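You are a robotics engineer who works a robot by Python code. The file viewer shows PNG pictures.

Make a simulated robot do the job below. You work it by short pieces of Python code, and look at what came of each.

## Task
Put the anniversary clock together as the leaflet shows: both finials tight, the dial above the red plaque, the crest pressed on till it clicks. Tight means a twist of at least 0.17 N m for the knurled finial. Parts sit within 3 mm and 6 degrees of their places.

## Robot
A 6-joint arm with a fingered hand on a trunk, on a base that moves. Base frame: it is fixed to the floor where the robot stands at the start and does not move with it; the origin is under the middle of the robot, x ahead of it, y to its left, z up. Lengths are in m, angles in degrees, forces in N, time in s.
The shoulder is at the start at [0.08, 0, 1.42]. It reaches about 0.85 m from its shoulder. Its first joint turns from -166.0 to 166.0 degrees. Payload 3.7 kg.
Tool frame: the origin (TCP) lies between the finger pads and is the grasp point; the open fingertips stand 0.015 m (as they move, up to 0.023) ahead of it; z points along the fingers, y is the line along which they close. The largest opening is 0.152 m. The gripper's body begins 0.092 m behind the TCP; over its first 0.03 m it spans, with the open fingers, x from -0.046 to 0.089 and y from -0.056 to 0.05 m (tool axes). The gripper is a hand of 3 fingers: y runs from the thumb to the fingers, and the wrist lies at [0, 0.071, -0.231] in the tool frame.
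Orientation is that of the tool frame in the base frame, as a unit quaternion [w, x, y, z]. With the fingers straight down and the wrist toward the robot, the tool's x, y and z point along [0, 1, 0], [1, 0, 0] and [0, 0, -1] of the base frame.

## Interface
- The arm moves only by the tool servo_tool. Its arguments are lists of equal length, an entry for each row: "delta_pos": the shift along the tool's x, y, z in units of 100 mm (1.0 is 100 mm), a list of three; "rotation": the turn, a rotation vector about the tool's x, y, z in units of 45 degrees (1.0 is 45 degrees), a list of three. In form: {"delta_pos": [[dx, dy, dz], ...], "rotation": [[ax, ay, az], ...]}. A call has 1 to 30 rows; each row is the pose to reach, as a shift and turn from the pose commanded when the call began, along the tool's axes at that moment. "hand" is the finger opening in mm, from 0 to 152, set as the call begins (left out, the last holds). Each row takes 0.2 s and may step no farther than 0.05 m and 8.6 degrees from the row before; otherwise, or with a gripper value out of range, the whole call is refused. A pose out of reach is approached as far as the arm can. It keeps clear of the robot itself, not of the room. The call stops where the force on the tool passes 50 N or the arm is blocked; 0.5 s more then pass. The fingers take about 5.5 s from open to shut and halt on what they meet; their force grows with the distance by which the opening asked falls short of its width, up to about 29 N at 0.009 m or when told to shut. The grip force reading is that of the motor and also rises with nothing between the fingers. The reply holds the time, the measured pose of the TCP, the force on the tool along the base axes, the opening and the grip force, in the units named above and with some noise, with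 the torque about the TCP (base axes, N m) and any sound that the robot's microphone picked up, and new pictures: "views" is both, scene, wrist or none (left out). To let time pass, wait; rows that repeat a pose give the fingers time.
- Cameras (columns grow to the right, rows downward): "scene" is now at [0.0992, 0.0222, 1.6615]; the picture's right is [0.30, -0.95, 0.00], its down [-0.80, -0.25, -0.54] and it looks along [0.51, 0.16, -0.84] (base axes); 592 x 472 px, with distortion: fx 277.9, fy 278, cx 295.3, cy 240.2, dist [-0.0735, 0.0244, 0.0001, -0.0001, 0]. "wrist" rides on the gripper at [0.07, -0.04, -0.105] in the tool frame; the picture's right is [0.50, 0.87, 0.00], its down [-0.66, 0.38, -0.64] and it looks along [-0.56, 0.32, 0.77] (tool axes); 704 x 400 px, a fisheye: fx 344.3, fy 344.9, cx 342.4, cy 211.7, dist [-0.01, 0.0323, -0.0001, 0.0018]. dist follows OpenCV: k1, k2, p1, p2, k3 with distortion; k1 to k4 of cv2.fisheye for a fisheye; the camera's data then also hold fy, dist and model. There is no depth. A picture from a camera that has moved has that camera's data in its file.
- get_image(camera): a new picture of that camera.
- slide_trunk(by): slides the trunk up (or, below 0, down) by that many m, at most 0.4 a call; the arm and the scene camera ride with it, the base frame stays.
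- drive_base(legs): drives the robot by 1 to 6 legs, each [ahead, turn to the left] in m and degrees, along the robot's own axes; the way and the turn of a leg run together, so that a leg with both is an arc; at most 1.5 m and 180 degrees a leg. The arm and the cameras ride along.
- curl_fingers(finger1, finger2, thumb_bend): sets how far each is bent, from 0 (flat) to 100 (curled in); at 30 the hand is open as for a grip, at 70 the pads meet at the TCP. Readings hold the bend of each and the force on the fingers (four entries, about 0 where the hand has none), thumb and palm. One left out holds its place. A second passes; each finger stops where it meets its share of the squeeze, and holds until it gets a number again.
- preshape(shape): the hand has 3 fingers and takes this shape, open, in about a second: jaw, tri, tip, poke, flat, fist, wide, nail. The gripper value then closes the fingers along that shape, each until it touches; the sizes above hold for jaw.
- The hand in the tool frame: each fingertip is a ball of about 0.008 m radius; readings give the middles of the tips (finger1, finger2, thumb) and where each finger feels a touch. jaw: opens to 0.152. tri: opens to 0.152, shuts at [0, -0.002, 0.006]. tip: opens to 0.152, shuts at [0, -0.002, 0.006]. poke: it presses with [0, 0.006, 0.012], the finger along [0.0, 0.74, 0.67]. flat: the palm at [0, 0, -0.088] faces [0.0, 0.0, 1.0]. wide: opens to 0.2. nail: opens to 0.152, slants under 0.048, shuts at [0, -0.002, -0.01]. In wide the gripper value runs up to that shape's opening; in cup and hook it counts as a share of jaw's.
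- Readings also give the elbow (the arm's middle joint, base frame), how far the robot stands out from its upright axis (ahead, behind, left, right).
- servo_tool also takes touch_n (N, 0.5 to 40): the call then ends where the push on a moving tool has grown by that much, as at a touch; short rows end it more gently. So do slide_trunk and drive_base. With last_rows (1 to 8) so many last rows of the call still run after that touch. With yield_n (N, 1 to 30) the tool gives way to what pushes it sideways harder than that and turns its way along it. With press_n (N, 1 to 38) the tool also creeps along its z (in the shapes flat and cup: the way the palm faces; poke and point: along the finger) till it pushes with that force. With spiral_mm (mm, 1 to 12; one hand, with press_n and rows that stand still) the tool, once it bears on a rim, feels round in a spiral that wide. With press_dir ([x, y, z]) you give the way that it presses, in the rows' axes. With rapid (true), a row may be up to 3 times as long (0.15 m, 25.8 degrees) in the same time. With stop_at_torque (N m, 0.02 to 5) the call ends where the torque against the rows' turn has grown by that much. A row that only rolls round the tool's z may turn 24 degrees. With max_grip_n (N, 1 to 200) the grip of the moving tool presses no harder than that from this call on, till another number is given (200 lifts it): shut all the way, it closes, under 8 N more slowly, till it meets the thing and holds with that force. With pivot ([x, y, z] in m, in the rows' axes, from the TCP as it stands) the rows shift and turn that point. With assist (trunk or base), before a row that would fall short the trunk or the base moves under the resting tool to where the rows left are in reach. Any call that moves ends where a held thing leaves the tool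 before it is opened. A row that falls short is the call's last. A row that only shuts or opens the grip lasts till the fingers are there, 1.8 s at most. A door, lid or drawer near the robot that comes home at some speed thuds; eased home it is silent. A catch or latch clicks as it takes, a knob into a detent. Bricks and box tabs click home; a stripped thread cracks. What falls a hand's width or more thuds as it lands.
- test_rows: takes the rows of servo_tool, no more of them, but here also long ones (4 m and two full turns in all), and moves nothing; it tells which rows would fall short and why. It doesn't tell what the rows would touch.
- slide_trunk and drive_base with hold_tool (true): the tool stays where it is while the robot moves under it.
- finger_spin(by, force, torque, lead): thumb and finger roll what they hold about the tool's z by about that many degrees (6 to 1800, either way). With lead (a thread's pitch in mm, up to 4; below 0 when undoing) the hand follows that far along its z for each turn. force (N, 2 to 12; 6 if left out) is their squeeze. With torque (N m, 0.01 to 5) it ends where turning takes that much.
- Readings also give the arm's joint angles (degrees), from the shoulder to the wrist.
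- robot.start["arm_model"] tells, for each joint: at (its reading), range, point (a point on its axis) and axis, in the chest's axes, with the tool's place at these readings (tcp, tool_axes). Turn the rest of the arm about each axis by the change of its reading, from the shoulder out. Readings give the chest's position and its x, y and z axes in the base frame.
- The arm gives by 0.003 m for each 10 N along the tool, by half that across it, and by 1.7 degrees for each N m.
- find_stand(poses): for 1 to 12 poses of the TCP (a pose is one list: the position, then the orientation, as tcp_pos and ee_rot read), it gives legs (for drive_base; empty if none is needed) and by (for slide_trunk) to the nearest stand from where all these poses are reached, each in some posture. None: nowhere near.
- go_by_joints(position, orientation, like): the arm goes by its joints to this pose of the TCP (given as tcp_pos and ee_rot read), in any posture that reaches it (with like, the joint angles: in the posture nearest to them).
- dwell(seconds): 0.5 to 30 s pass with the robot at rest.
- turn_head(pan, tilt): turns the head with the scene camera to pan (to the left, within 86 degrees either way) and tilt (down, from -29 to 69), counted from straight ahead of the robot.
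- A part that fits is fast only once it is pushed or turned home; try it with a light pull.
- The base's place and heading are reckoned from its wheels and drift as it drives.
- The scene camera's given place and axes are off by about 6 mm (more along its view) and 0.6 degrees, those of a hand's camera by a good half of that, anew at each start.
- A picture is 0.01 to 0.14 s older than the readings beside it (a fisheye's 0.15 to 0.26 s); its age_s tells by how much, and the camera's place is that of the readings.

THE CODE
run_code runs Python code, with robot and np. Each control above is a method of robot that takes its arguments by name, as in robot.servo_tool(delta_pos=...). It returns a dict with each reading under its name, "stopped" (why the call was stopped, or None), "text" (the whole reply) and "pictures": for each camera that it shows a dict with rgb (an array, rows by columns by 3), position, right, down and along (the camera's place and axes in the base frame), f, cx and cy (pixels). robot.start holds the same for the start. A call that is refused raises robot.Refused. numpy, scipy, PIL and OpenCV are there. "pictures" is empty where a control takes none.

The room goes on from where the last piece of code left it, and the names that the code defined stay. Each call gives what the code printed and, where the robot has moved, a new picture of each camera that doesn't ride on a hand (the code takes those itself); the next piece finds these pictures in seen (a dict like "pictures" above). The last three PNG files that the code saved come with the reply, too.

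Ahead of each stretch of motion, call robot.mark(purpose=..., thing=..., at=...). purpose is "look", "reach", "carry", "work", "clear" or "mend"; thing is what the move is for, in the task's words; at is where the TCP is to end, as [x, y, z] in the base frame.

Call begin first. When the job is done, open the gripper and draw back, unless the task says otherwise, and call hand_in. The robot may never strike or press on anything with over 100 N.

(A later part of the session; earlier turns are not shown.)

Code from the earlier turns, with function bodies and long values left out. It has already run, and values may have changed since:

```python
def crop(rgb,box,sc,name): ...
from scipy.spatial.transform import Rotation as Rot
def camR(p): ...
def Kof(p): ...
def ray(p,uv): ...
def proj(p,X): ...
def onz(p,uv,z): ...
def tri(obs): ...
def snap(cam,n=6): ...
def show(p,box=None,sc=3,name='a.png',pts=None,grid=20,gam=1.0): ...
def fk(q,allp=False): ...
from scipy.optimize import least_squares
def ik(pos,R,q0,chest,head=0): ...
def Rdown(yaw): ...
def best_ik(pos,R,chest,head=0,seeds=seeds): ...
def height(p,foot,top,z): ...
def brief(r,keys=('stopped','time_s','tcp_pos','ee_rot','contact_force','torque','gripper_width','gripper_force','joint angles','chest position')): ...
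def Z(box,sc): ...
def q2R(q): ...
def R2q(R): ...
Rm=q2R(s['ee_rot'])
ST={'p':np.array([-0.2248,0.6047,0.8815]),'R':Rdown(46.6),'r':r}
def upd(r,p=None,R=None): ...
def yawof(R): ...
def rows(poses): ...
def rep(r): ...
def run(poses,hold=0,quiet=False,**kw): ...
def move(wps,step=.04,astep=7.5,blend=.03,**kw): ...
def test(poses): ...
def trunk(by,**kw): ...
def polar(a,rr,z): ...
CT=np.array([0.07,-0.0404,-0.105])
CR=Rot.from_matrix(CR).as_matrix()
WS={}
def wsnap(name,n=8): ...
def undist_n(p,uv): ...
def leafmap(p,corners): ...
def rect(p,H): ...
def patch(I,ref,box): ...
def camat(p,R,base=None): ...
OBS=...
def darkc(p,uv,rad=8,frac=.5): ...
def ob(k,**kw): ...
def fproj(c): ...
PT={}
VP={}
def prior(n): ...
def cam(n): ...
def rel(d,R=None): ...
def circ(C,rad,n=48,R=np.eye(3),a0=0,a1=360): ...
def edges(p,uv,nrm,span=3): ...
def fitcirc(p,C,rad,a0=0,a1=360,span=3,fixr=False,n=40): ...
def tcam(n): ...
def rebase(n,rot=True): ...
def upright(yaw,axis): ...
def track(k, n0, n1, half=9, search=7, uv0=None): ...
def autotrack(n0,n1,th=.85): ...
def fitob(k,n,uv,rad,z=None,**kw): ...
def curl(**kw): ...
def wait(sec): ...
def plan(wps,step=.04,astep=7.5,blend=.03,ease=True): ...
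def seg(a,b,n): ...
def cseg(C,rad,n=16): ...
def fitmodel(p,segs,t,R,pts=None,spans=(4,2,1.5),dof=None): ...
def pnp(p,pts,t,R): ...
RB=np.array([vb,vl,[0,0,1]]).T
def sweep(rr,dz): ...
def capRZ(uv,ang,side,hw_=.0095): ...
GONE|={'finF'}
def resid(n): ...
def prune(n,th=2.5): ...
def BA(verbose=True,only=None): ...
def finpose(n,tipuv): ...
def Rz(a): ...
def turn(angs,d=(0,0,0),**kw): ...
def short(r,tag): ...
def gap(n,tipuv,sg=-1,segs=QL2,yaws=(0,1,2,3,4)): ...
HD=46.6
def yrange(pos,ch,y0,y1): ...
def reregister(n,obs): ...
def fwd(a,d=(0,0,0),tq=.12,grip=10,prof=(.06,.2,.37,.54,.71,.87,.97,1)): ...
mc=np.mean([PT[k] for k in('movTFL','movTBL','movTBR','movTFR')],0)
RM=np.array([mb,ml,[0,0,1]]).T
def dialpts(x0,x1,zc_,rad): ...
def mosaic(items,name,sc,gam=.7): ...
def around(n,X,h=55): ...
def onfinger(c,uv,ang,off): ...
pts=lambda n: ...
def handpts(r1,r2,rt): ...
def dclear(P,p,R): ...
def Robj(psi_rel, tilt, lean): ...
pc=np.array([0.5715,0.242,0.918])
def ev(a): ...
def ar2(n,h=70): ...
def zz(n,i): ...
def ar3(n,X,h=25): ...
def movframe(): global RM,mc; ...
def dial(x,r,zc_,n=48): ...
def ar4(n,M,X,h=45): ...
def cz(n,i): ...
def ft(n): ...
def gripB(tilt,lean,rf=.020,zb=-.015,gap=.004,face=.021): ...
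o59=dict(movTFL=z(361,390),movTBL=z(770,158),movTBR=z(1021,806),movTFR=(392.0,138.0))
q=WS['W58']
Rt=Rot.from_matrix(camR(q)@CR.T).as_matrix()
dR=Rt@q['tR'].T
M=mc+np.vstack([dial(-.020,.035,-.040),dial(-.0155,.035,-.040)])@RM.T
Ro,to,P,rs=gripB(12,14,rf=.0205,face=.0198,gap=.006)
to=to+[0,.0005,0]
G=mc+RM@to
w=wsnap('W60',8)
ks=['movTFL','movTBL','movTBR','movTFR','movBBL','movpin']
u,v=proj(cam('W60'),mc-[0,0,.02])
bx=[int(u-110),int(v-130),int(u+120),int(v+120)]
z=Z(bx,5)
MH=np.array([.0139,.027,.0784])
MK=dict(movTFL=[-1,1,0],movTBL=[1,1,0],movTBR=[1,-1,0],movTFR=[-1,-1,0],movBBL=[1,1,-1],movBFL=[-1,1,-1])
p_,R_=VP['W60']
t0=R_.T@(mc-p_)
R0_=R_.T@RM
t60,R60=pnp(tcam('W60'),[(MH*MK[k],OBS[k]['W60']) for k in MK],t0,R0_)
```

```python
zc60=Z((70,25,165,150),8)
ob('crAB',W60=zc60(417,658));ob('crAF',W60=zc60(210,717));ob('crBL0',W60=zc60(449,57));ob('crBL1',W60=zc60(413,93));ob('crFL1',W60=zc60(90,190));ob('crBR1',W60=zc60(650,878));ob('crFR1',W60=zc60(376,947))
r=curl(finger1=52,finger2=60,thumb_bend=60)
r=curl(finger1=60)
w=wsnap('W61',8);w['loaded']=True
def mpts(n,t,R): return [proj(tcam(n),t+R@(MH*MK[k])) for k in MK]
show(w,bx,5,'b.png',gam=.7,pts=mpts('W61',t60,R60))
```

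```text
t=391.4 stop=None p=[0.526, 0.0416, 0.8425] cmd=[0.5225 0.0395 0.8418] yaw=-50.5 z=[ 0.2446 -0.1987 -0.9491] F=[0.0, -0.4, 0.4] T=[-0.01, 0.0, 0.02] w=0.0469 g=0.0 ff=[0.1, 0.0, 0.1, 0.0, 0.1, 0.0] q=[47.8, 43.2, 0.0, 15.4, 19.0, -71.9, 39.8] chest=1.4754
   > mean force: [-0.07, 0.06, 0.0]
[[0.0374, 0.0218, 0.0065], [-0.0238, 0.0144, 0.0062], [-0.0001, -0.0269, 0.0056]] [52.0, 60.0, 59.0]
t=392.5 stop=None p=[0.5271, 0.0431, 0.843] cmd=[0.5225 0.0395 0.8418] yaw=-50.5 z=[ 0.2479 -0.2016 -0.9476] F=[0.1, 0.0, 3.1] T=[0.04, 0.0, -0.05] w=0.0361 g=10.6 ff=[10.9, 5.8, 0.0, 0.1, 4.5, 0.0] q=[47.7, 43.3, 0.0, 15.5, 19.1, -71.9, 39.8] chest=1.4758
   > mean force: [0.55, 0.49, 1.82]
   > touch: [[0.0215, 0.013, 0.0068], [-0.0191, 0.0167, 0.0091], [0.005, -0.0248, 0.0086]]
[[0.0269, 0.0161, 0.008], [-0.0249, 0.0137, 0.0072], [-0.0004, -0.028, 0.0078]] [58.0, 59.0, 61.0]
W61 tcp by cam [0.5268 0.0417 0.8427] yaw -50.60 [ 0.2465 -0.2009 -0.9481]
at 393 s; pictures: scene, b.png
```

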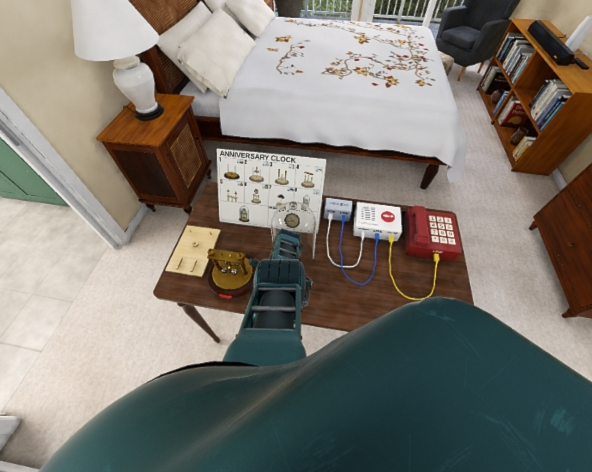

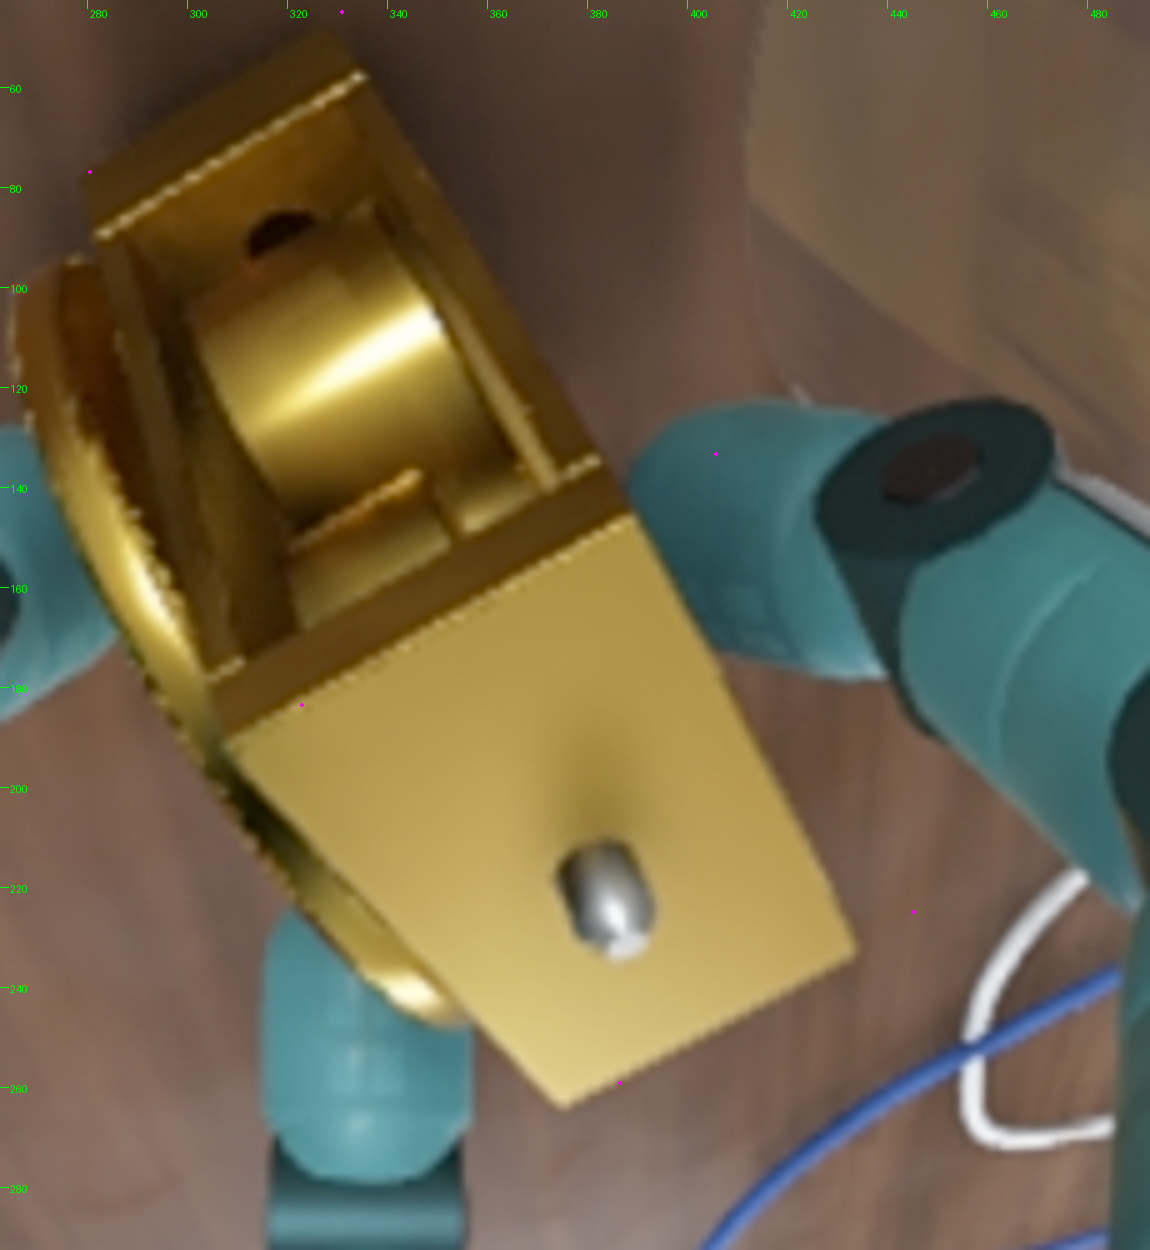

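```python
z=Z(bx,5)
c61=dict(movTFL=z(221,744),movTBL=z(636,512),movTBR=z(858,952),movTFR=z(562,1111),movBBL=z(327,28),movBFL=z(78,174))
t61,R61=pnp(tcam('W61'),[(MH*MK[k],c61[k]) for k in MK],t60,R60)
print(R60.T@(t61-t60)*1e3,Rot.from_matrix(R60.T@R61).as_rotvec(degrees=True))
for x in ST['r']['touch']+ST['r']['fingertips']: print((R61.T@(np.array(x)-t61)).round(4))
def E_(a,b,n=10,f0=.08,f1=.92):
    a=MH*MK[a];b=MH*MK[b];return seg(a+(b-a)*f0,a+(b-a)*f1,n)
ML=[E_('movTBR','movTFR'),E_('movTBL','movTBR',14),E_('movTFR','movTFL',8,.03,.3),E_('movTFL','movTBL'),E_('movBBL','movTBL',14,.2,.9),E_('movBBL','movBFL')]
for n,t,R in(('W60',t60,R60),('W61',t61,R61)):
    t_,R_,e,uv=fitmodel(tcam(n),ML,t,R,spans=(2.5,1.5));print(n,R.T@(t_-t)*1e3,Rot.from_matrix(R.T@R_).as_rotvec(degrees=True),e)
```

```text
pnp res [-0.1  0.4  0.3 -0.3  0.3  0.  -0.7 -0.5  0.7 -0.7 -0.4  1.1]
[-5.5479 -0.2023 -0.2028] [-0.0187 -2.902   0.0094]
[ 0.0133  0.0008 -0.0207]
[-0.0189 -0.0242 -0.0225]
[-0.0194  0.0225 -0.0335]
[ 0.0197  0.0008 -0.0209]
[-0.0257 -0.0244 -0.0216]
[-0.0257  0.0224 -0.0337]
W60 [-0.0045  0.2821  0.1937] [0.0173 0.1712 0.1437] 0.16514040140253677
W61 [-0.0555  0.2827  0.2412] [-0.0002 -0.3241  0.3996] 0.10933283152096344
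at 393 s; pictures: none, as the robot has not moved
```

```python
GONE|={k for k in OBS if k.startswith('mov')}
def plframe():
    global pc,RB
    pc=(PT['pnL']+PT['pnR'])/2;pc[2]=np.mean([PT[k][2] for k in('qBL','qBR','qFL')]);l=PT['qBL']-PT['qBR'];h=np.degrees(np.arctan2(l[1],l[0]))-90;RB=Rz(h);print('plate',pc,h)
plframe()
def toolfor(top,Robj_,t,R):
    Rt=Robj_@R.T;return top-Rt@t,Rt
rebase('W61')
hov=toolfor(pc+[0,0,MH[2]+.046],RB,t61,R61)
w1=toolfor(mc+RM@[-.012,0,.03],RM@Rot.from_euler('y',-3,degrees=True).as_matrix(),t61,R61)
w2=toolfor(np.array([.525,.09,1.04]),Rz(3),t61,R61)
ps=plan([w1,w2,hov],step=.022,blend=.02)
P=handpts(.032,.028,.028)
print(len(ps),[np.round(dclear(P,*x),3)[[0,2]].tolist() for x in ps]);test(ps)
```

```text
plate [0.5706 0.2455 0.9177] -9.664311140958816
19 [[0.013, 0.02], [0.017, 0.03], [0.02, 0.036], [0.024, 0.045], [0.028, 0.058], [0.034, 0.073], [0.042, 0.09], [0.049, 0.092], [0.057, 0.092], [0.065, 0.083], [0.073, 0.068], [0.083, 0.057], [0.095, 0.05], [0.109, 0.048], [0.124, 0.053], [0.139, 0.056], [0.149, 0.058], [0.152, 0.059], [0.152, 0.06]]
would fall short: row 8, 9, 10 (row 8: joint 5 at its end (1 is at the shoulder); short by 0.008 m and 0.0 degrees; another posture of the arm reaches the last pose; with assist the robot looks for a place from which the rows are in reach)
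fingertips at the last pose, as now bent (base frame): [[0.586, 0.244, 1.02], [0.538, 0.226, 1.02], [0.546, 0.273, 1.008]]
at 393 s; pictures: scene
```

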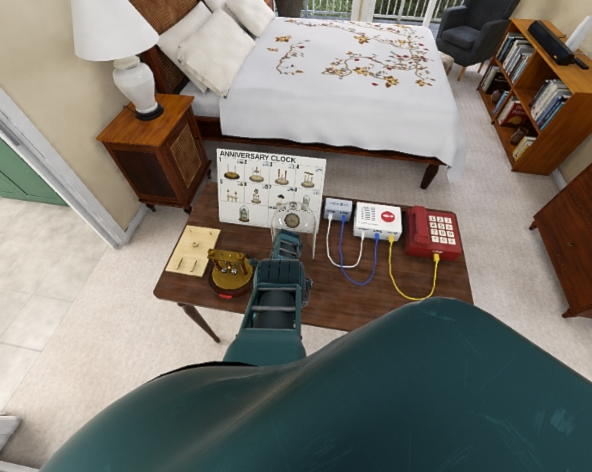

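```python
Ry=lambda a:Rot.from_euler('y',a,degrees=True).as_matrix()
w2=toolfor(np.array([.54,.115,1.04]),Rz(-9)@Ry(-4),t61,R61)
ps=plan([w1,w2,hov],step=.022,blend=.02)
q=np.array(ST['r']['joint angles']);CH=np.array(ST['r']['chest position']);o=[]
for x in ps:
    q,e=ik(*x,q,CH,HD);o.append((round(q[5]),round(e,4)))
print(o);print(len(ps),[np.round(dclear(P,*x),3)[[0,2]].tolist() for x in ps]);test(ps)
print([(x[0]+x[1]@(t61+R61@[0,0,-MH[2]])).round(3).tolist() for x in ps])
```

```text
[(-82, np.float64(0.0)), (-90, np.float64(0.0)), (-94, np.float64(0.0)), (-98, np.float64(0.0)), (-100, np.float64(0.0)), (-103, np.float64(0.0)), (-105, np.float64(0.0)), (-107, np.float64(0.0)), (-109, np.float64(0.0)), (-109, np.float64(0.0)), (-107, np.float64(0.0)), (-105, np.float64(0.0)), (-103, np.float64(0.0)), (-100, np.float64(0.0)), (-96, np.float64(0.0)), (-94, np.float64(0.0)), (-93, np.float64(0.0)), (-93, np.float64(0.0))]
18 [[0.013, 0.02], [0.017, 0.029], [0.019, 0.031], [0.022, 0.037], [0.025, 0.048], [0.031, 0.062], [0.038, 0.063], [0.045, 0.062], [0.053, 0.063], [0.063, 0.059], [0.075, 0.051], [0.089, 0.045], [0.104, 0.045], [0.121, 0.052], [0.138, 0.056], [0.149, 0.058], [0.152, 0.059], [0.152, 0.06]]
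every row is in reach
fingertips at the last pose, as now bent (base frame): [[0.586, 0.244, 1.02], [0.538, 0.226, 1.02], [0.546, 0.273, 1.008]]
[[0.54, 0.042, 0.794], [0.537, 0.044, 0.814], [0.537, 0.052, 0.834], [0.538, 0.061, 0.853], [0.539, 0.071, 0.872], [0.541, 0.08, 0.892], [0.542, 0.089, 0.911], [0.543, 0.099, 0.93], [0.545, 0.109, 0.949], [0.547, 0.123, 0.96], [0.551, 0.143, 0.962], [0.555, 0.165, 0.962], [0.559, 0.186, 0.963], [0.563, 0.207, 0.963], [0.567, 0.228, 0.963], [0.57, 0.241, 0.964], [0.571, 0.245, 0.964], [0.571, 0.246, 0.964]]
at 393 s; pictures: scene
```

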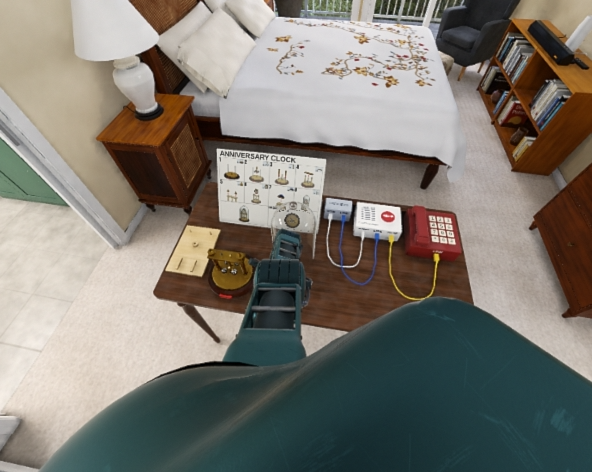

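```python
robot.mark(purpose='carry',thing='movement',at=toolfor(pc+[0,0,MH[2]],RB,t61,R61)[0].round(4).tolist())
w2=toolfor(np.array([.54,.10,1.0]),Rz(-7)@Ry(-4),t61,R61)
r=move([w1,w2],step=.02,blend=.015)
w=wsnap('W62',6);w['loaded']=True
show(w,None,2,'a.png',gam=.8,pts=mpts('W62',t61,R61),grid=50)
t62,R62,e,uv=fitmodel(tcam('W62'),ML,t61,R61,spans=(4,2.5,1.5));print(R61.T@(t62-t61)*1e3,Rot.from_matrix(R61.T@R62).as_rotvec(degrees=True),e)
```

```text
t=395.5 stop=None p=[0.5256, 0.1026, 0.9798] cmd=[0.529  0.103  0.9809] yaw=-66.0 z=[ 0.1948 -0.2623 -0.9451] F=[0.0, -0.1, -3.3] T=[0.0, 0.06, -0.03] w=0.0361 g=10.5 ff=[10.4, 5.6, 0.1, 0.1, 5.0, 0.1] q=[39.5, 29.7, 0.0, 73.6, 21.9, -105.3, 76.6] chest=1.4755
   > touch: [[0.0223, 0.013, 0.0074], [-0.0192, 0.0164, 0.0086], [0.0055, -0.0257, 0.0082]]
   > joints allow a turn about the tool's z of: [90.0, -20.0]
W62 tcp by cam [0.5244 0.1031 0.9799] yaw -65.96 [ 0.1935 -0.2625 -0.9453]
[-0.22    0.3563 -0.4657] [-0.4206 -0.641   0.6304] 0.17590118132619822
at 396 s; pictures: scene, a.png
```

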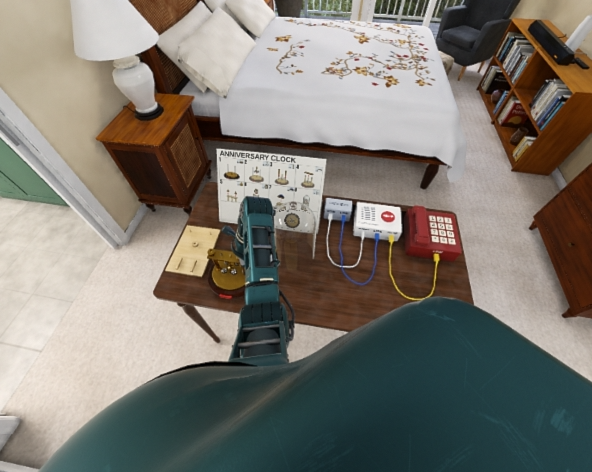

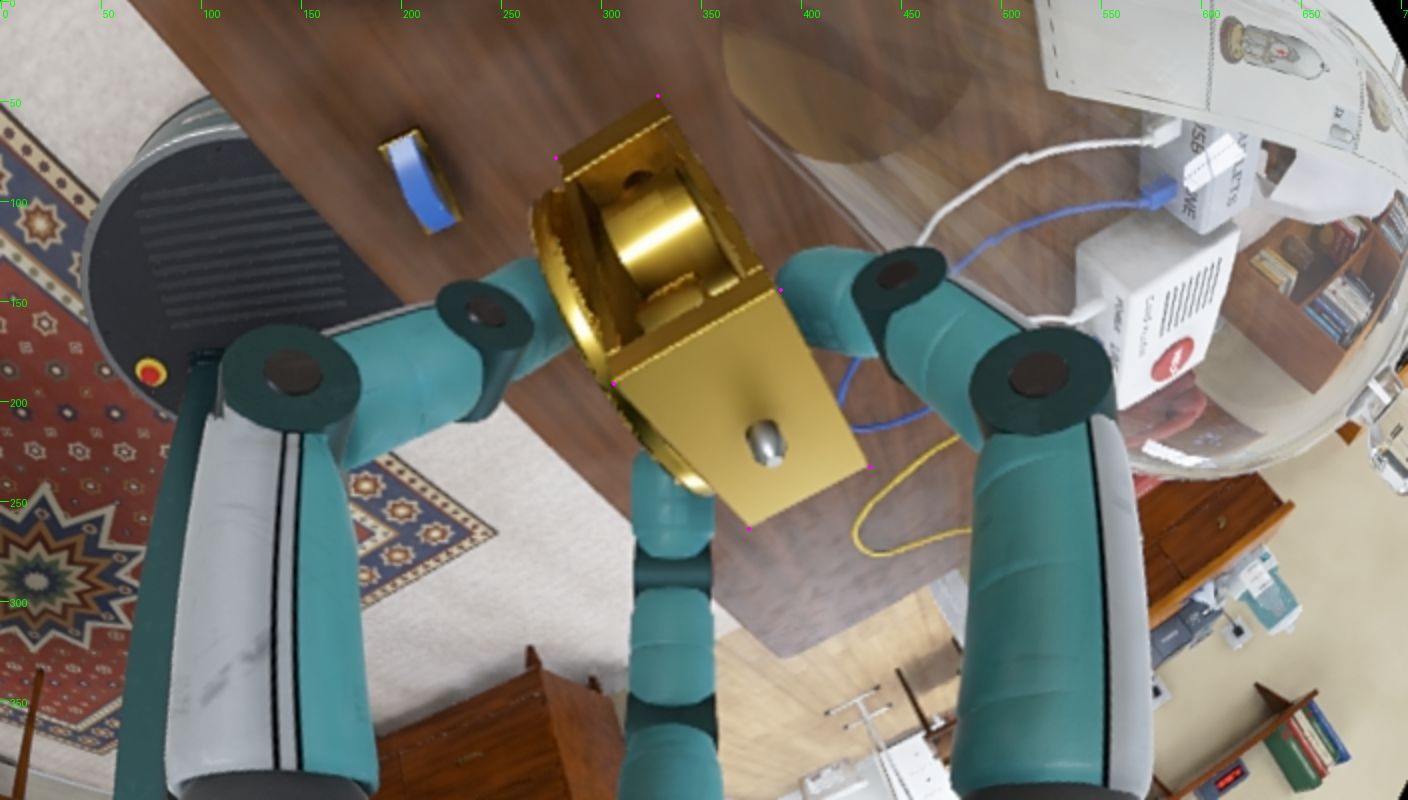

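```python
for off in([0,0,.046],[0,0,.03],[0,0,.018],[-.025,0,.02],[.025,0,.02],[-.035,0,.02]):
    p_,R_=toolfor(pc+RB@off+[0,0,MH[2]],RB,t62,R62);c_=camat(p_,R_,WS['W62'])
    print(off,{k:proj(c_,PT[k]).round(0).tolist() for k in('pnL','pnR','qBL','qFL','qBR')},proj(c_,PT['pnL']-[0,0,.012]).round(0),(RB.T@(c_['position']-pc)).round(3))
```

```text
[0, 0, 0.046] {'pnL': [305.0, 55.0], 'pnR': [331.0, 94.0], 'qBL': [288.0, -35.0], 'qFL': [229.0, 4.0], 'qBR': [381.0, 120.0]} [302.  48.] [0.013 0.093 0.197]
[0, 0, 0.03] {'pnL': [309.0, 66.0], 'pnR': [337.0, 107.0], 'qBL': [291.0, -31.0], 'qFL': [228.0, 10.0], 'qBR': [388.0, 132.0]} [306.  58.] [0.013 0.093 0.181]
[0, 0, 0.018] {'pnL': [313.0, 75.0], 'pnR': [342.0, 117.0], 'qBL': [294.0, -28.0], 'qFL': [227.0, 16.0], 'qBR': [394.0, 143.0]} [309.  66.] [0.013 0.093 0.169]
[-0.025, 0, 0.02] {'pnL': [355.0, 48.0], 'pnR': [381.0, 93.0], 'qBL': [340.0, -55.0], 'qFL': [271.0, -15.0], 'qBR': [426.0, 123.0]} [349.  40.] [-0.012  0.093  0.171]
[0.025, 0, 0.02] {'pnL': [271.0, 99.0], 'pnR': [303.0, 138.0], 'qBL': [248.0, -0.0], 'qFL': [187.0, 45.0], 'qBR': [361.0, 159.0]} [269.  89.] [0.038 0.093 0.171]
[-0.035, 0, 0.02] {'pnL': [373.0, 39.0], 'pnR': [396.0, 85.0], 'qBL': [358.0, -64.0], 'qFL': [289.0, -26.0], 'qBR': [438.0, 116.0]} [366.  31.] [-0.022  0.093  0.171]
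at 396 s; pictures: none, as the robot has not moved
```

```python
def mv(off,Rx=None,t=None,R=None): return toolfor(pc+RB@np.array(off,float)+[0,0,MH[2]],RB if Rx is None else RB@Rx,tm if t is None else t,Rm if R is None else R)
tm,Rm=t62,R62
ps=plan([mv([-.05,-.095,.024],Ry(-3)),mv([-.048,-.01,.024],Ry(-1)),mv([-.024,0,.021])],step=.016,blend=.016)
rr=robot.test_rows(**rows(ps));print(rr['text'])
print([(RB.T@(x[0]+x[1]@(tm+Rm@[0,0,-MH[2]])-pc)).round(3).tolist() for x in ps])
if rr['text'].startswith('every'):
    r=run(ps,hold=1)
    w=wsnap('W63',8);w['loaded']=True
    show(w,None,2,'a.png',gam=.8,pts=mpts('W63',tm,Rm)+[proj(cam('W63'),PT[k]) for k in('pnL','pnR','qBR')],grid=50)
    bx=(240,0,440,130);show(w,bx,7.5,'b.png',gam=.6)
```

```text
every row is in reach
fingertips at the last pose, as now bent (base frame): [[0.563, 0.248, 0.995], [0.515, 0.231, 0.996], [0.522, 0.277, 0.984]]
[[-0.004, -0.143, 0.006], [-0.014, -0.132, 0.01], [-0.023, -0.121, 0.014], [-0.033, -0.11, 0.018], [-0.041, -0.099, 0.022], [-0.045, -0.086, 0.024], [-0.046, -0.071, 0.024], [-0.046, -0.056, 0.024], [-0.046, -0.041, 0.024], [-0.046, -0.026, 0.024], [-0.043, -0.013, 0.024], [-0.034, -0.005, 0.022], [-0.027, -0.001, 0.021], [-0.024, -0.0, 0.021], [-0.024, -0.0, 0.021]]
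t=398.9 stop=None p=[0.5309, 0.2538, 0.9973] cmd=[0.5348 0.2532 0.9995] yaw=-68.2 z=[ 0.1099 -0.2551 -0.9607] F=[-0.5, 0.5, -3.1] T=[0.01, 0.09, 0.0] w=0.0361 g=10.3 ff=[10.4, 5.5, 0.1, 0.0, 4.9, 0.0] q=[23.7, 43.3, 0.0, 52.1, 23.6, -93.9, 93.1] chest=1.4755
   > touch: [[0.0223, 0.0131, 0.0069], [-0.019, 0.0167, 0.009], [0.0052, -0.0247, 0.008]]
   > joints allow a turn about the tool's z of: [80.0, -20.0]
W63 tcp by cam [0.5314 0.2523 0.9973] yaw -68.21 [ 0.1081 -0.2559 -0.9606]
at 399 s; pictures: scene, a.png, b.png
```

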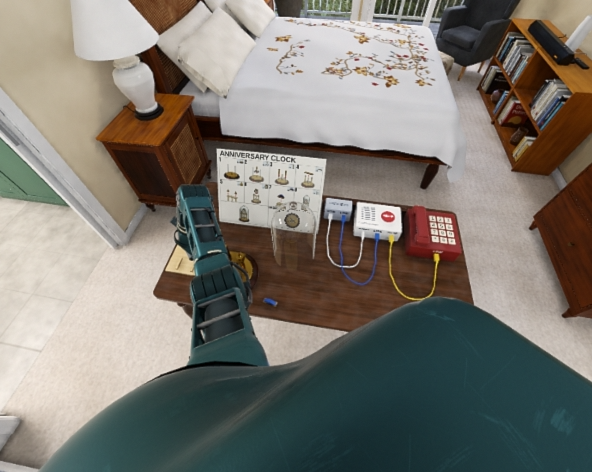

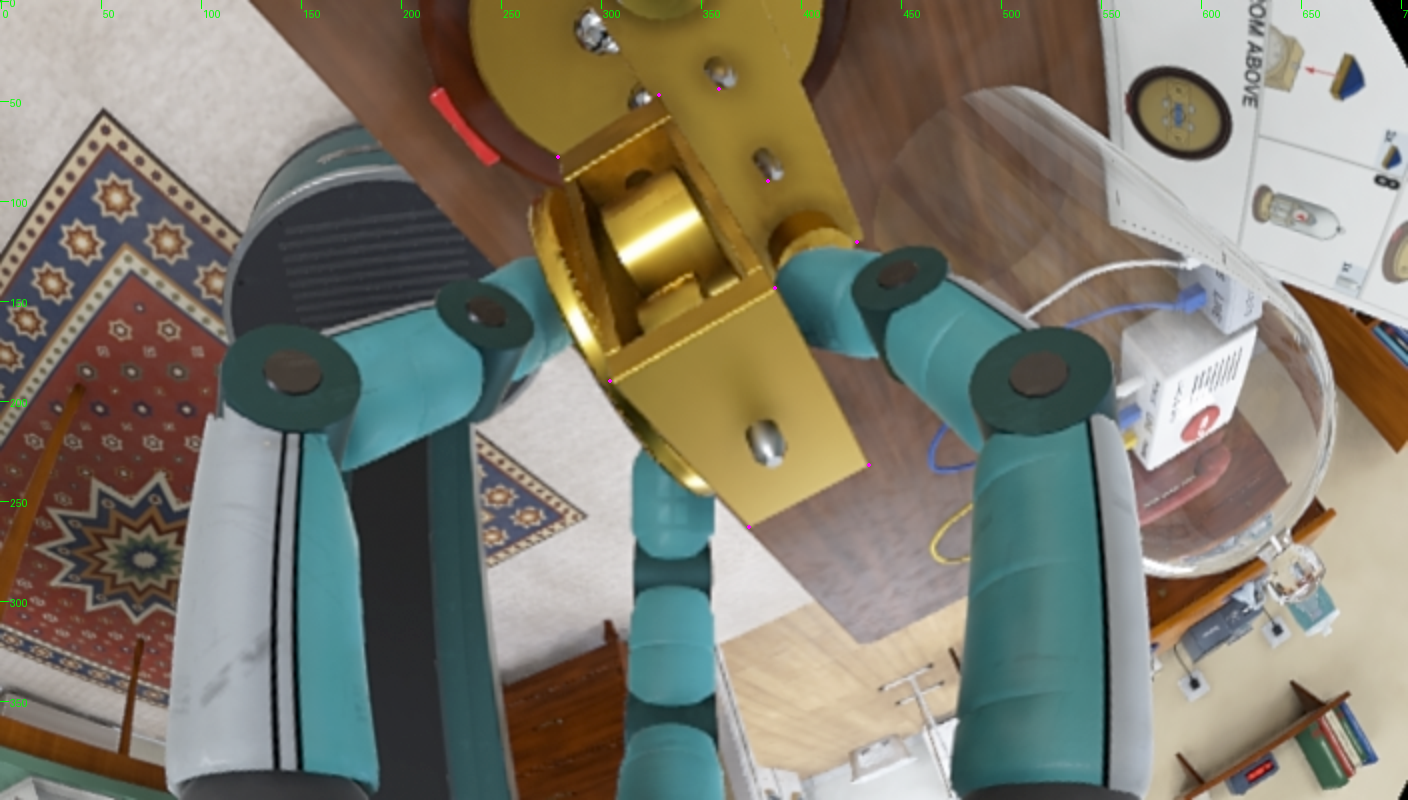

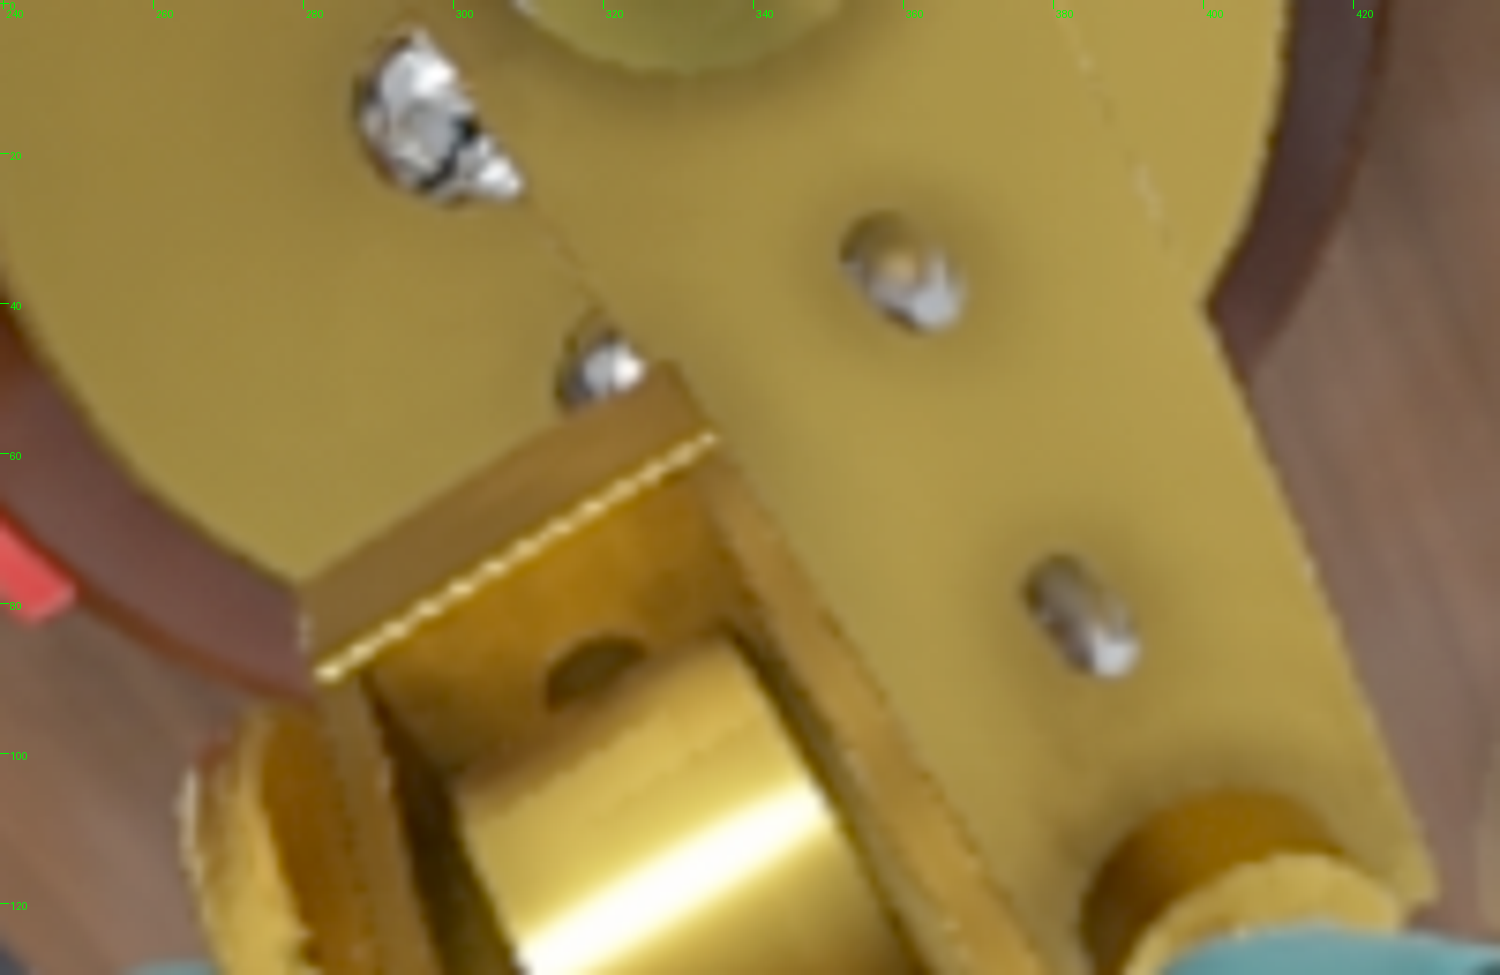

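```python
def loc(n,obs,sp=(3,3,1),sr=(.12,.12,.4),start=None):
    p0,R0_=prior(n) if start is None else start
    un=lambda x:(p0+x[:3]*1e-3,Rot.from_rotvec(x[3:],degrees=True).as_matrix()@R0_)
    so=least_squares(lambda x:np.r_[np.concatenate([(proj(camat(*un(x),WS[n]),PT[k])-uv)/.5 for k,uv in obs.items()]),x[:3]/sp,x[3:]/sr],np.zeros(6))
    print('loc',so.x.round(2),'res px',(so.fun[:-6]*.5).round(1));VP[n]=un(so.x);return VP[n]
z=Z(bx,7.5)
o63=dict(pnL=z(935,311),pnR=z(1114,658),qBR=z(1442,895))
p_,R_=loc('W63',o63)
t63,R63,e,uv=fitmodel(tcam('W63'),ML,tm,Rm,pts=[(MH*MK['movBBL'],z(668,361)),(MH*MK['movBFL'],z(298,585))],spans=(2.5,1.5));print(Rm.T@(t63-tm)*1e3,Rot.from_matrix(Rm.T@R63).as_rotvec(degrees=True),e)
def where(n,t,R):
    p_,R_=VP[n];b=p_+R_@(t+R@[0,0,-MH[2]]);print('bottom rel mm',(RB.T@(b-pc)*1e3).round(2),'rot',Rot.from_matrix(RB.T@R_@R).as_rotvec(degrees=True).round(2))
where('W63',t63,R63)
hole=[t63+R63@np.array([.0033*np.cos(a),.016+.0033*np.sin(a),-MH[2]+.013]) for a in np.linspace(0,6.28,16)]+[t63+R63@np.array([s*MH[0],MH[1],-MH[2]+.013]) for s in(1,-1)]
bx2=(255,30,455,280);show(WS['W63'],bx2,5,'a.png',gam=.6,pts=list(uv)+mpts('W63',t63,R63)+[proj(tcam('W63'),x) for x in hole])
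```

```text
loc [-2.97  0.13 -0.21  0.01  0.01  0.09] res px [-0.2  0.1  0.3  0.1 -0.2 -0.1]
[-0.1817  0.2119  0.2121] [-0.0701  0.1935 -0.574 ] 0.18563242131107693
bottom rel mm [-30.64  -1.97  18.79] rot [-0.41  0.22 -0.17]
at 399 s; pictures: a.png
```

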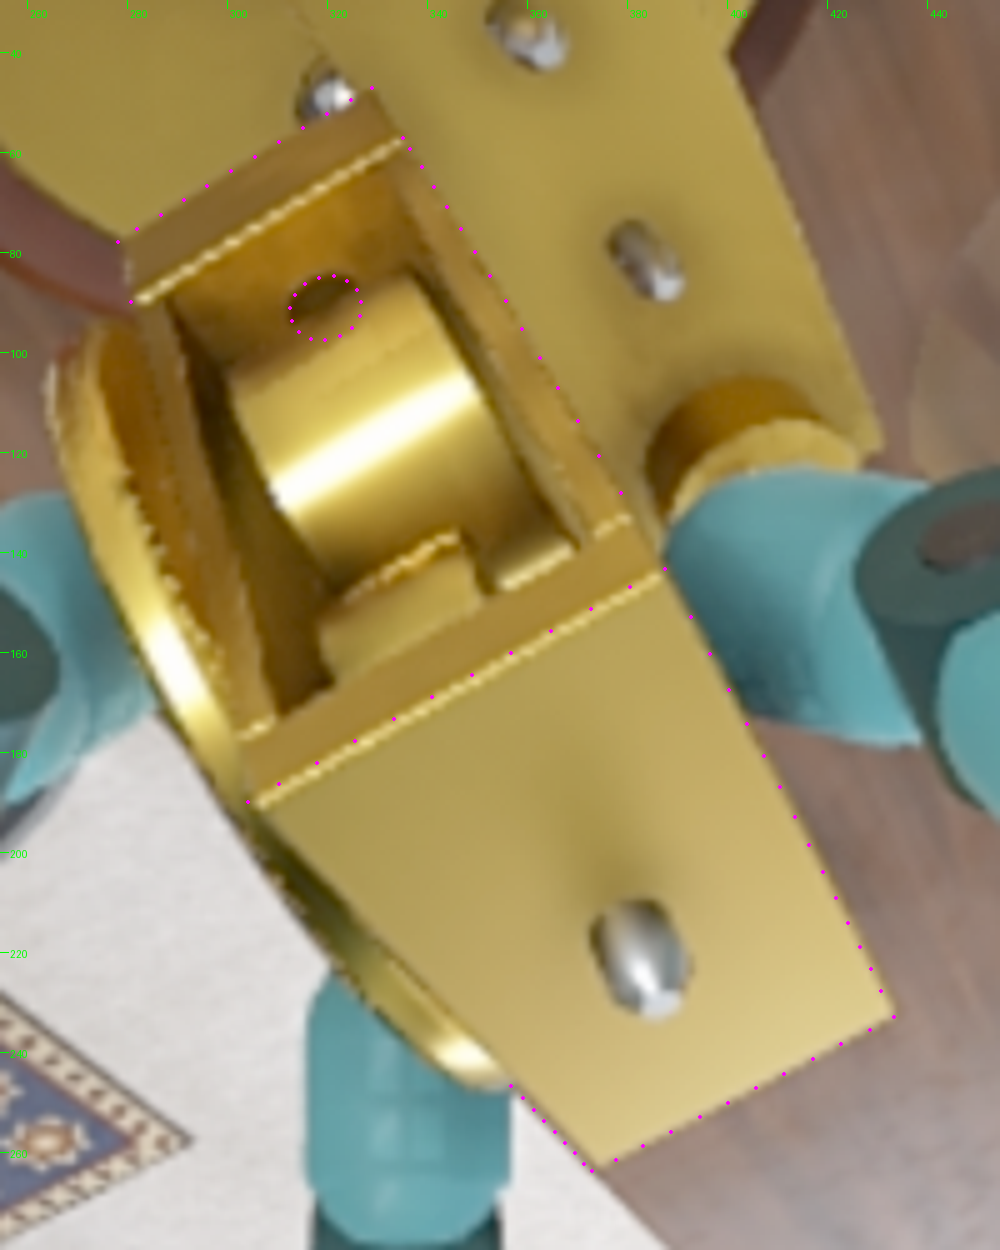

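```python
tm,Rm=t63,R63
# shift the whole map so that it agrees with the readings at the clock (turn about the movement's old place)
def remap(ang,o,d,skip):
    tf=lambda X:Rz(ang)@(X-o)+o+d
    for k in PT: PT[k]=tf(PT[k])
    for m,q in WS.items():
        if m in skip: continue
        q['tp']=tf(q['tp']);q['cmd_p']=tf(q['cmd_p']);q['tR']=Rz(ang)@q['tR'];q['rd']=dict(q['rd']);q['rd']['ee_rot']=R2q(Rz(ang)@q2R(q['rd']['ee_rot']))
        if m in VP: VP[m]=(tf(VP[m][0]),Rz(ang)@VP[m][1])
remap(-.5,np.r_[mc[:2],0],np.array([.0006,0,0]),['W58','W59','W60','W61','W62','W63'])
plframe();loc('W63',o63);where('W63',tm,Rm);rebase('W63')
r=move([mv([0,0,.0165])],step=.009,hold=1)
w=wsnap('W64',8);w['loaded']=True
show(w,None,2,'a.png',gam=.8,pts=mpts('W64',tm,Rm)+[proj(cam('W64'),PT[k]) for k in('pnL','pnR','qBR','qFL')],grid=50)
bx=(200,0,420,140);show(w,bx,7,'b.png',gam=.6)
```

```text
plate [0.573  0.2453 0.9177] -10.16431114095883
loc [-0.61  0.11 -0.22  0.01  0.01 -0.23] res px [-0.  -0.1  0.3  0.  -0.4  0. ]
bottom rel mm [-30.68  -2.09  18.79] rot [-0.41  0.22  0.02]
t=401.4 stop=None p=[0.5612, 0.2503, 0.9971] cmd=[0.5611 0.2487 0.9948] yaw=-68.4 z=[ 0.1139 -0.2464 -0.9625] F=[0.4, 0.4, -3.0] T=[0.03, 0.05, -0.02] w=0.0361 g=10.3 ff=[10.4, 5.5, 0.0, 0.1, 4.8, 0.0] q=[25.4, 51.3, 0.0, 35.5, 24.0, -86.3, 87.9] chest=1.4755
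   > touch: [[0.0223, 0.0126, 0.0068], [-0.0195, 0.0174, 0.0088], [0.0052, -0.0251, 0.0072]]
   > joints allow a turn about the tool's z of: [80.0, 0.0]
W64 tcp by cam [0.5599 0.2489 0.9966] yaw -68.51 [ 0.1129 -0.2484 -0.9621]
at 401 s; pictures: scene, a.png, b.png
```

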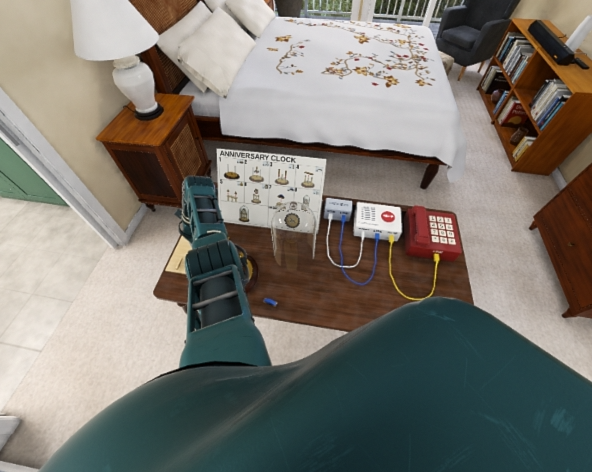

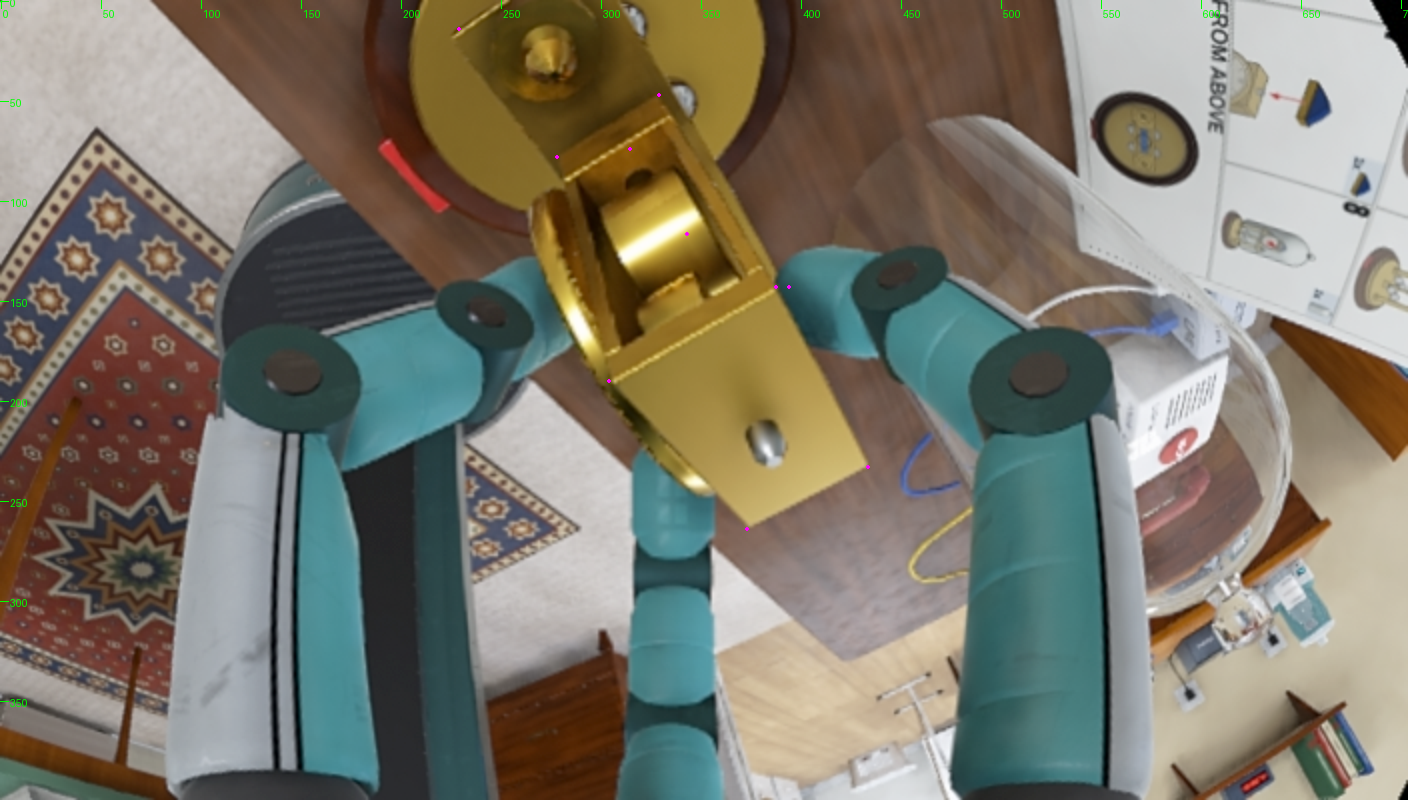

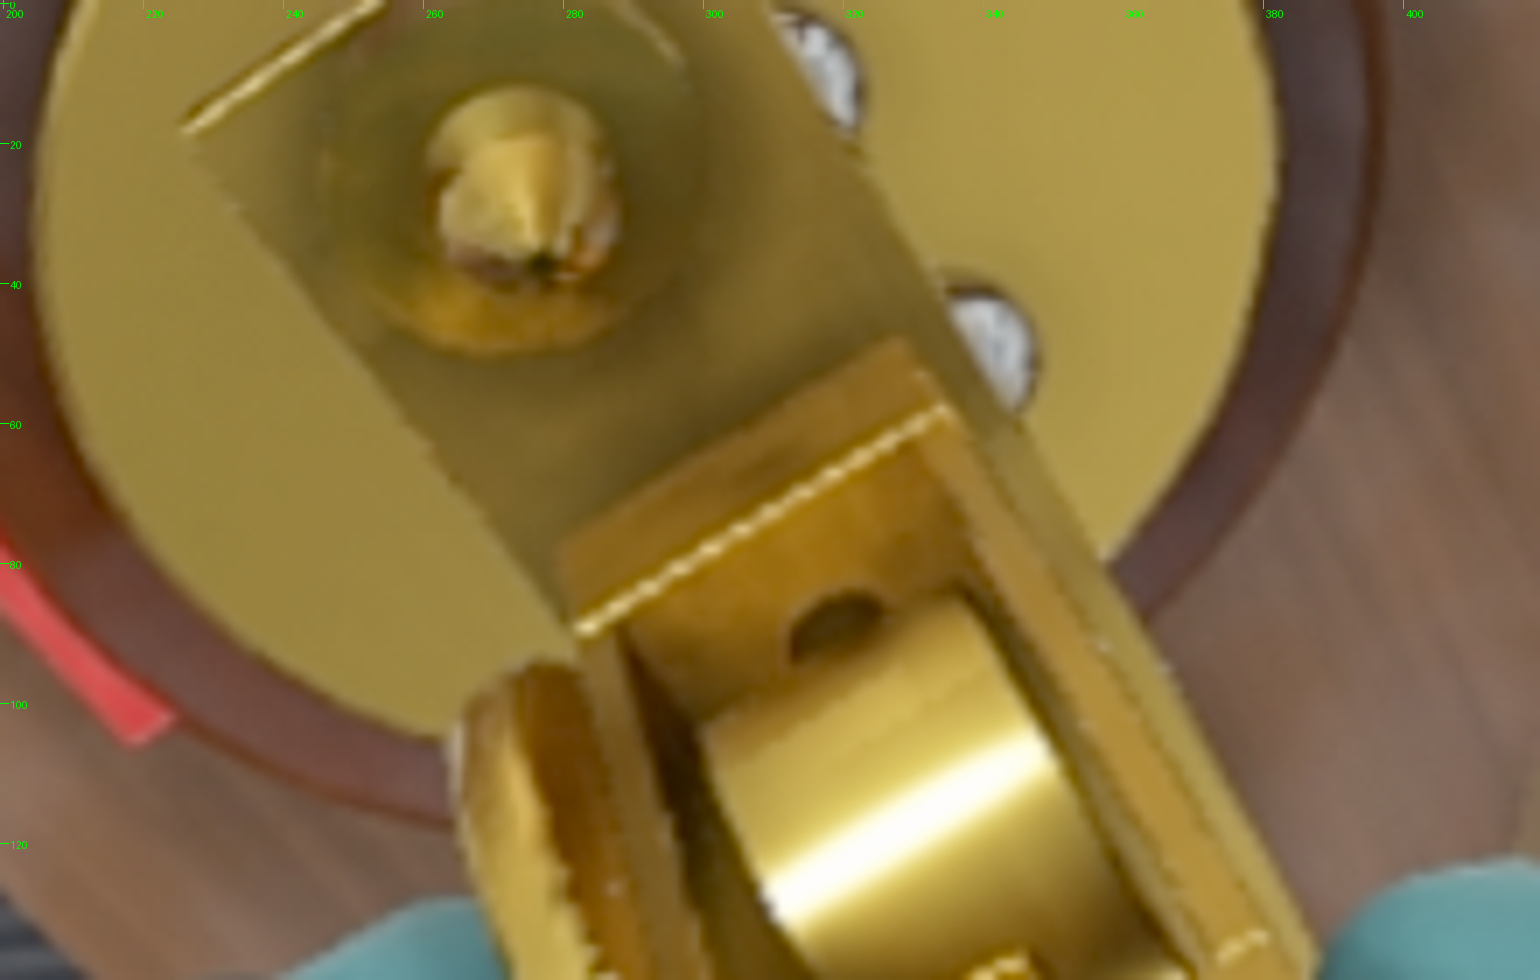

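```python
z=Z(bx,7)
def locE(n,obs,lines,sp=(2,2,.8),sr=(.12,.12,.3)):
    p0,R0_=prior(n);un=lambda x:(p0+x[:3]*1e-3,Rot.from_rotvec(x[3:],degrees=True).as_matrix()@R0_)
    def f(x):
        c_=camat(*un(x),WS[n]);res=[(proj(c_,PT[k])-uv)/.5 for k,uv in obs.items()]
        for A,B,uv in lines:
            nr=np.cross(A-c_['position'],B-c_['position']);nr/=np.linalg.norm(nr);d=ray(c_,uv);d=d[1] if isinstance(d,tuple) else d
            res.append([344*(nr@d)/np.linalg.norm(d)/.5])
        return np.r_[np.concatenate(res),x[:3]/sp,x[3:]/sr]
    so=least_squares(f,np.zeros(6));print('loc',so.x.round(2),'res px',(so.fun[:-6]*.5).round(1));VP[n]=un(so.x)
PT['qFR']=PT['qBR']+PT['qFL']-PT['qBL']
locE('W64',dict(qFL=z(178,136)),[(PT['qBL'],PT['qBR'],z(*u)) for u in((772,10),(1022,418),(1105,561),(1318,945))]+[(PT['qFL'],PT['qFR'],z(*u)) for u in((425,440),(560,615))])
where('W64',tm,Rm)
print([(k,(RB.T@(PT[k]-pc)*1e3).round(1)) for k in('qBL','qBR','qFL','pnL','pnR')])
```

```text
loc [ 1.92  0.29 -1.13 -0.02 -0.01 -0.59] res px [ 0.6 -0.5 -0.2 -0.4 -0.3 -0.1  0.   0.2]
bottom rel mm [ 0.68  0.57 17.27] rot [ 0.08 -0.05 -0.51]
[('qBL', array([18.9, 62.9,  0.1])), ('qBR', array([ 18.9, -62.7,  -0. ])), ('qFL', array([-18.4,  62.8,  -0. ])), ('pnL', array([-0.2, 15.8, 12.3])), ('pnR', array([  0.2, -15.8,  12.5]))]
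at 401 s; pictures: none, as the robot has not moved
```

```python
rebase('W64')
ps=[mv([0,0,h]) for h in np.arange(.015,-.0021,-.0015)]
r=run(ps,touch_n=4.5,hold=1)
w=wsnap('W65',8);w['loaded']=True
show(w,None,2,'a.png',gam=.8,pts=mpts('W65',tm,Rm)+[proj(cam('W65'),PT[k]) for k in('pnL','pnR','qBR','qFL')],grid=50)
bx=(200,0,420,140);show(w,bx,7,'b.png',gam=.6)
print(mv([0,0,0])[0])
```

```text
t=404.4 stop=stopped in row 13: the force on the tool changed by as much as was asked; the commanded pose now lies on the row's line, as far along as the tool got p=[0.5599, 0.2497, 0.981] cmd=[0.5599 0.2497 0.981 ] yaw=-68.0 z=[ 0.1128 -0.2465 -0.9626] F=[-0.1, 0.0, -2.5] T=[0.01, 0.02, -0.01] w=0.0361 g=10.4 ff=[10.8, 5.4, 0.0, 0.1, 5.0, 0.1] q=[25.4, 53.8, 0.0, 26.6, 24.3, -80.8, 84.9] chest=1.4755
   > touch: [[0.0219, 0.0129, 0.0067], [-0.0191, 0.0172, 0.0088], [0.0043, -0.0254, 0.0085]]
   > joints allow a turn about the tool's z of: [80.0, 0.0]
   > stopped in row 13: the force on the tool changed by as much as was asked; the commanded pose now lies on the row's line, as far along as the tool got
W65 tcp by cam [0.5605 0.248  0.9809] yaw -68.00 [ 0.1129 -0.245  -0.9629]
[0.5611 0.2487 0.9783]
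at 404 s; pictures: scene, a.png, b.png
```

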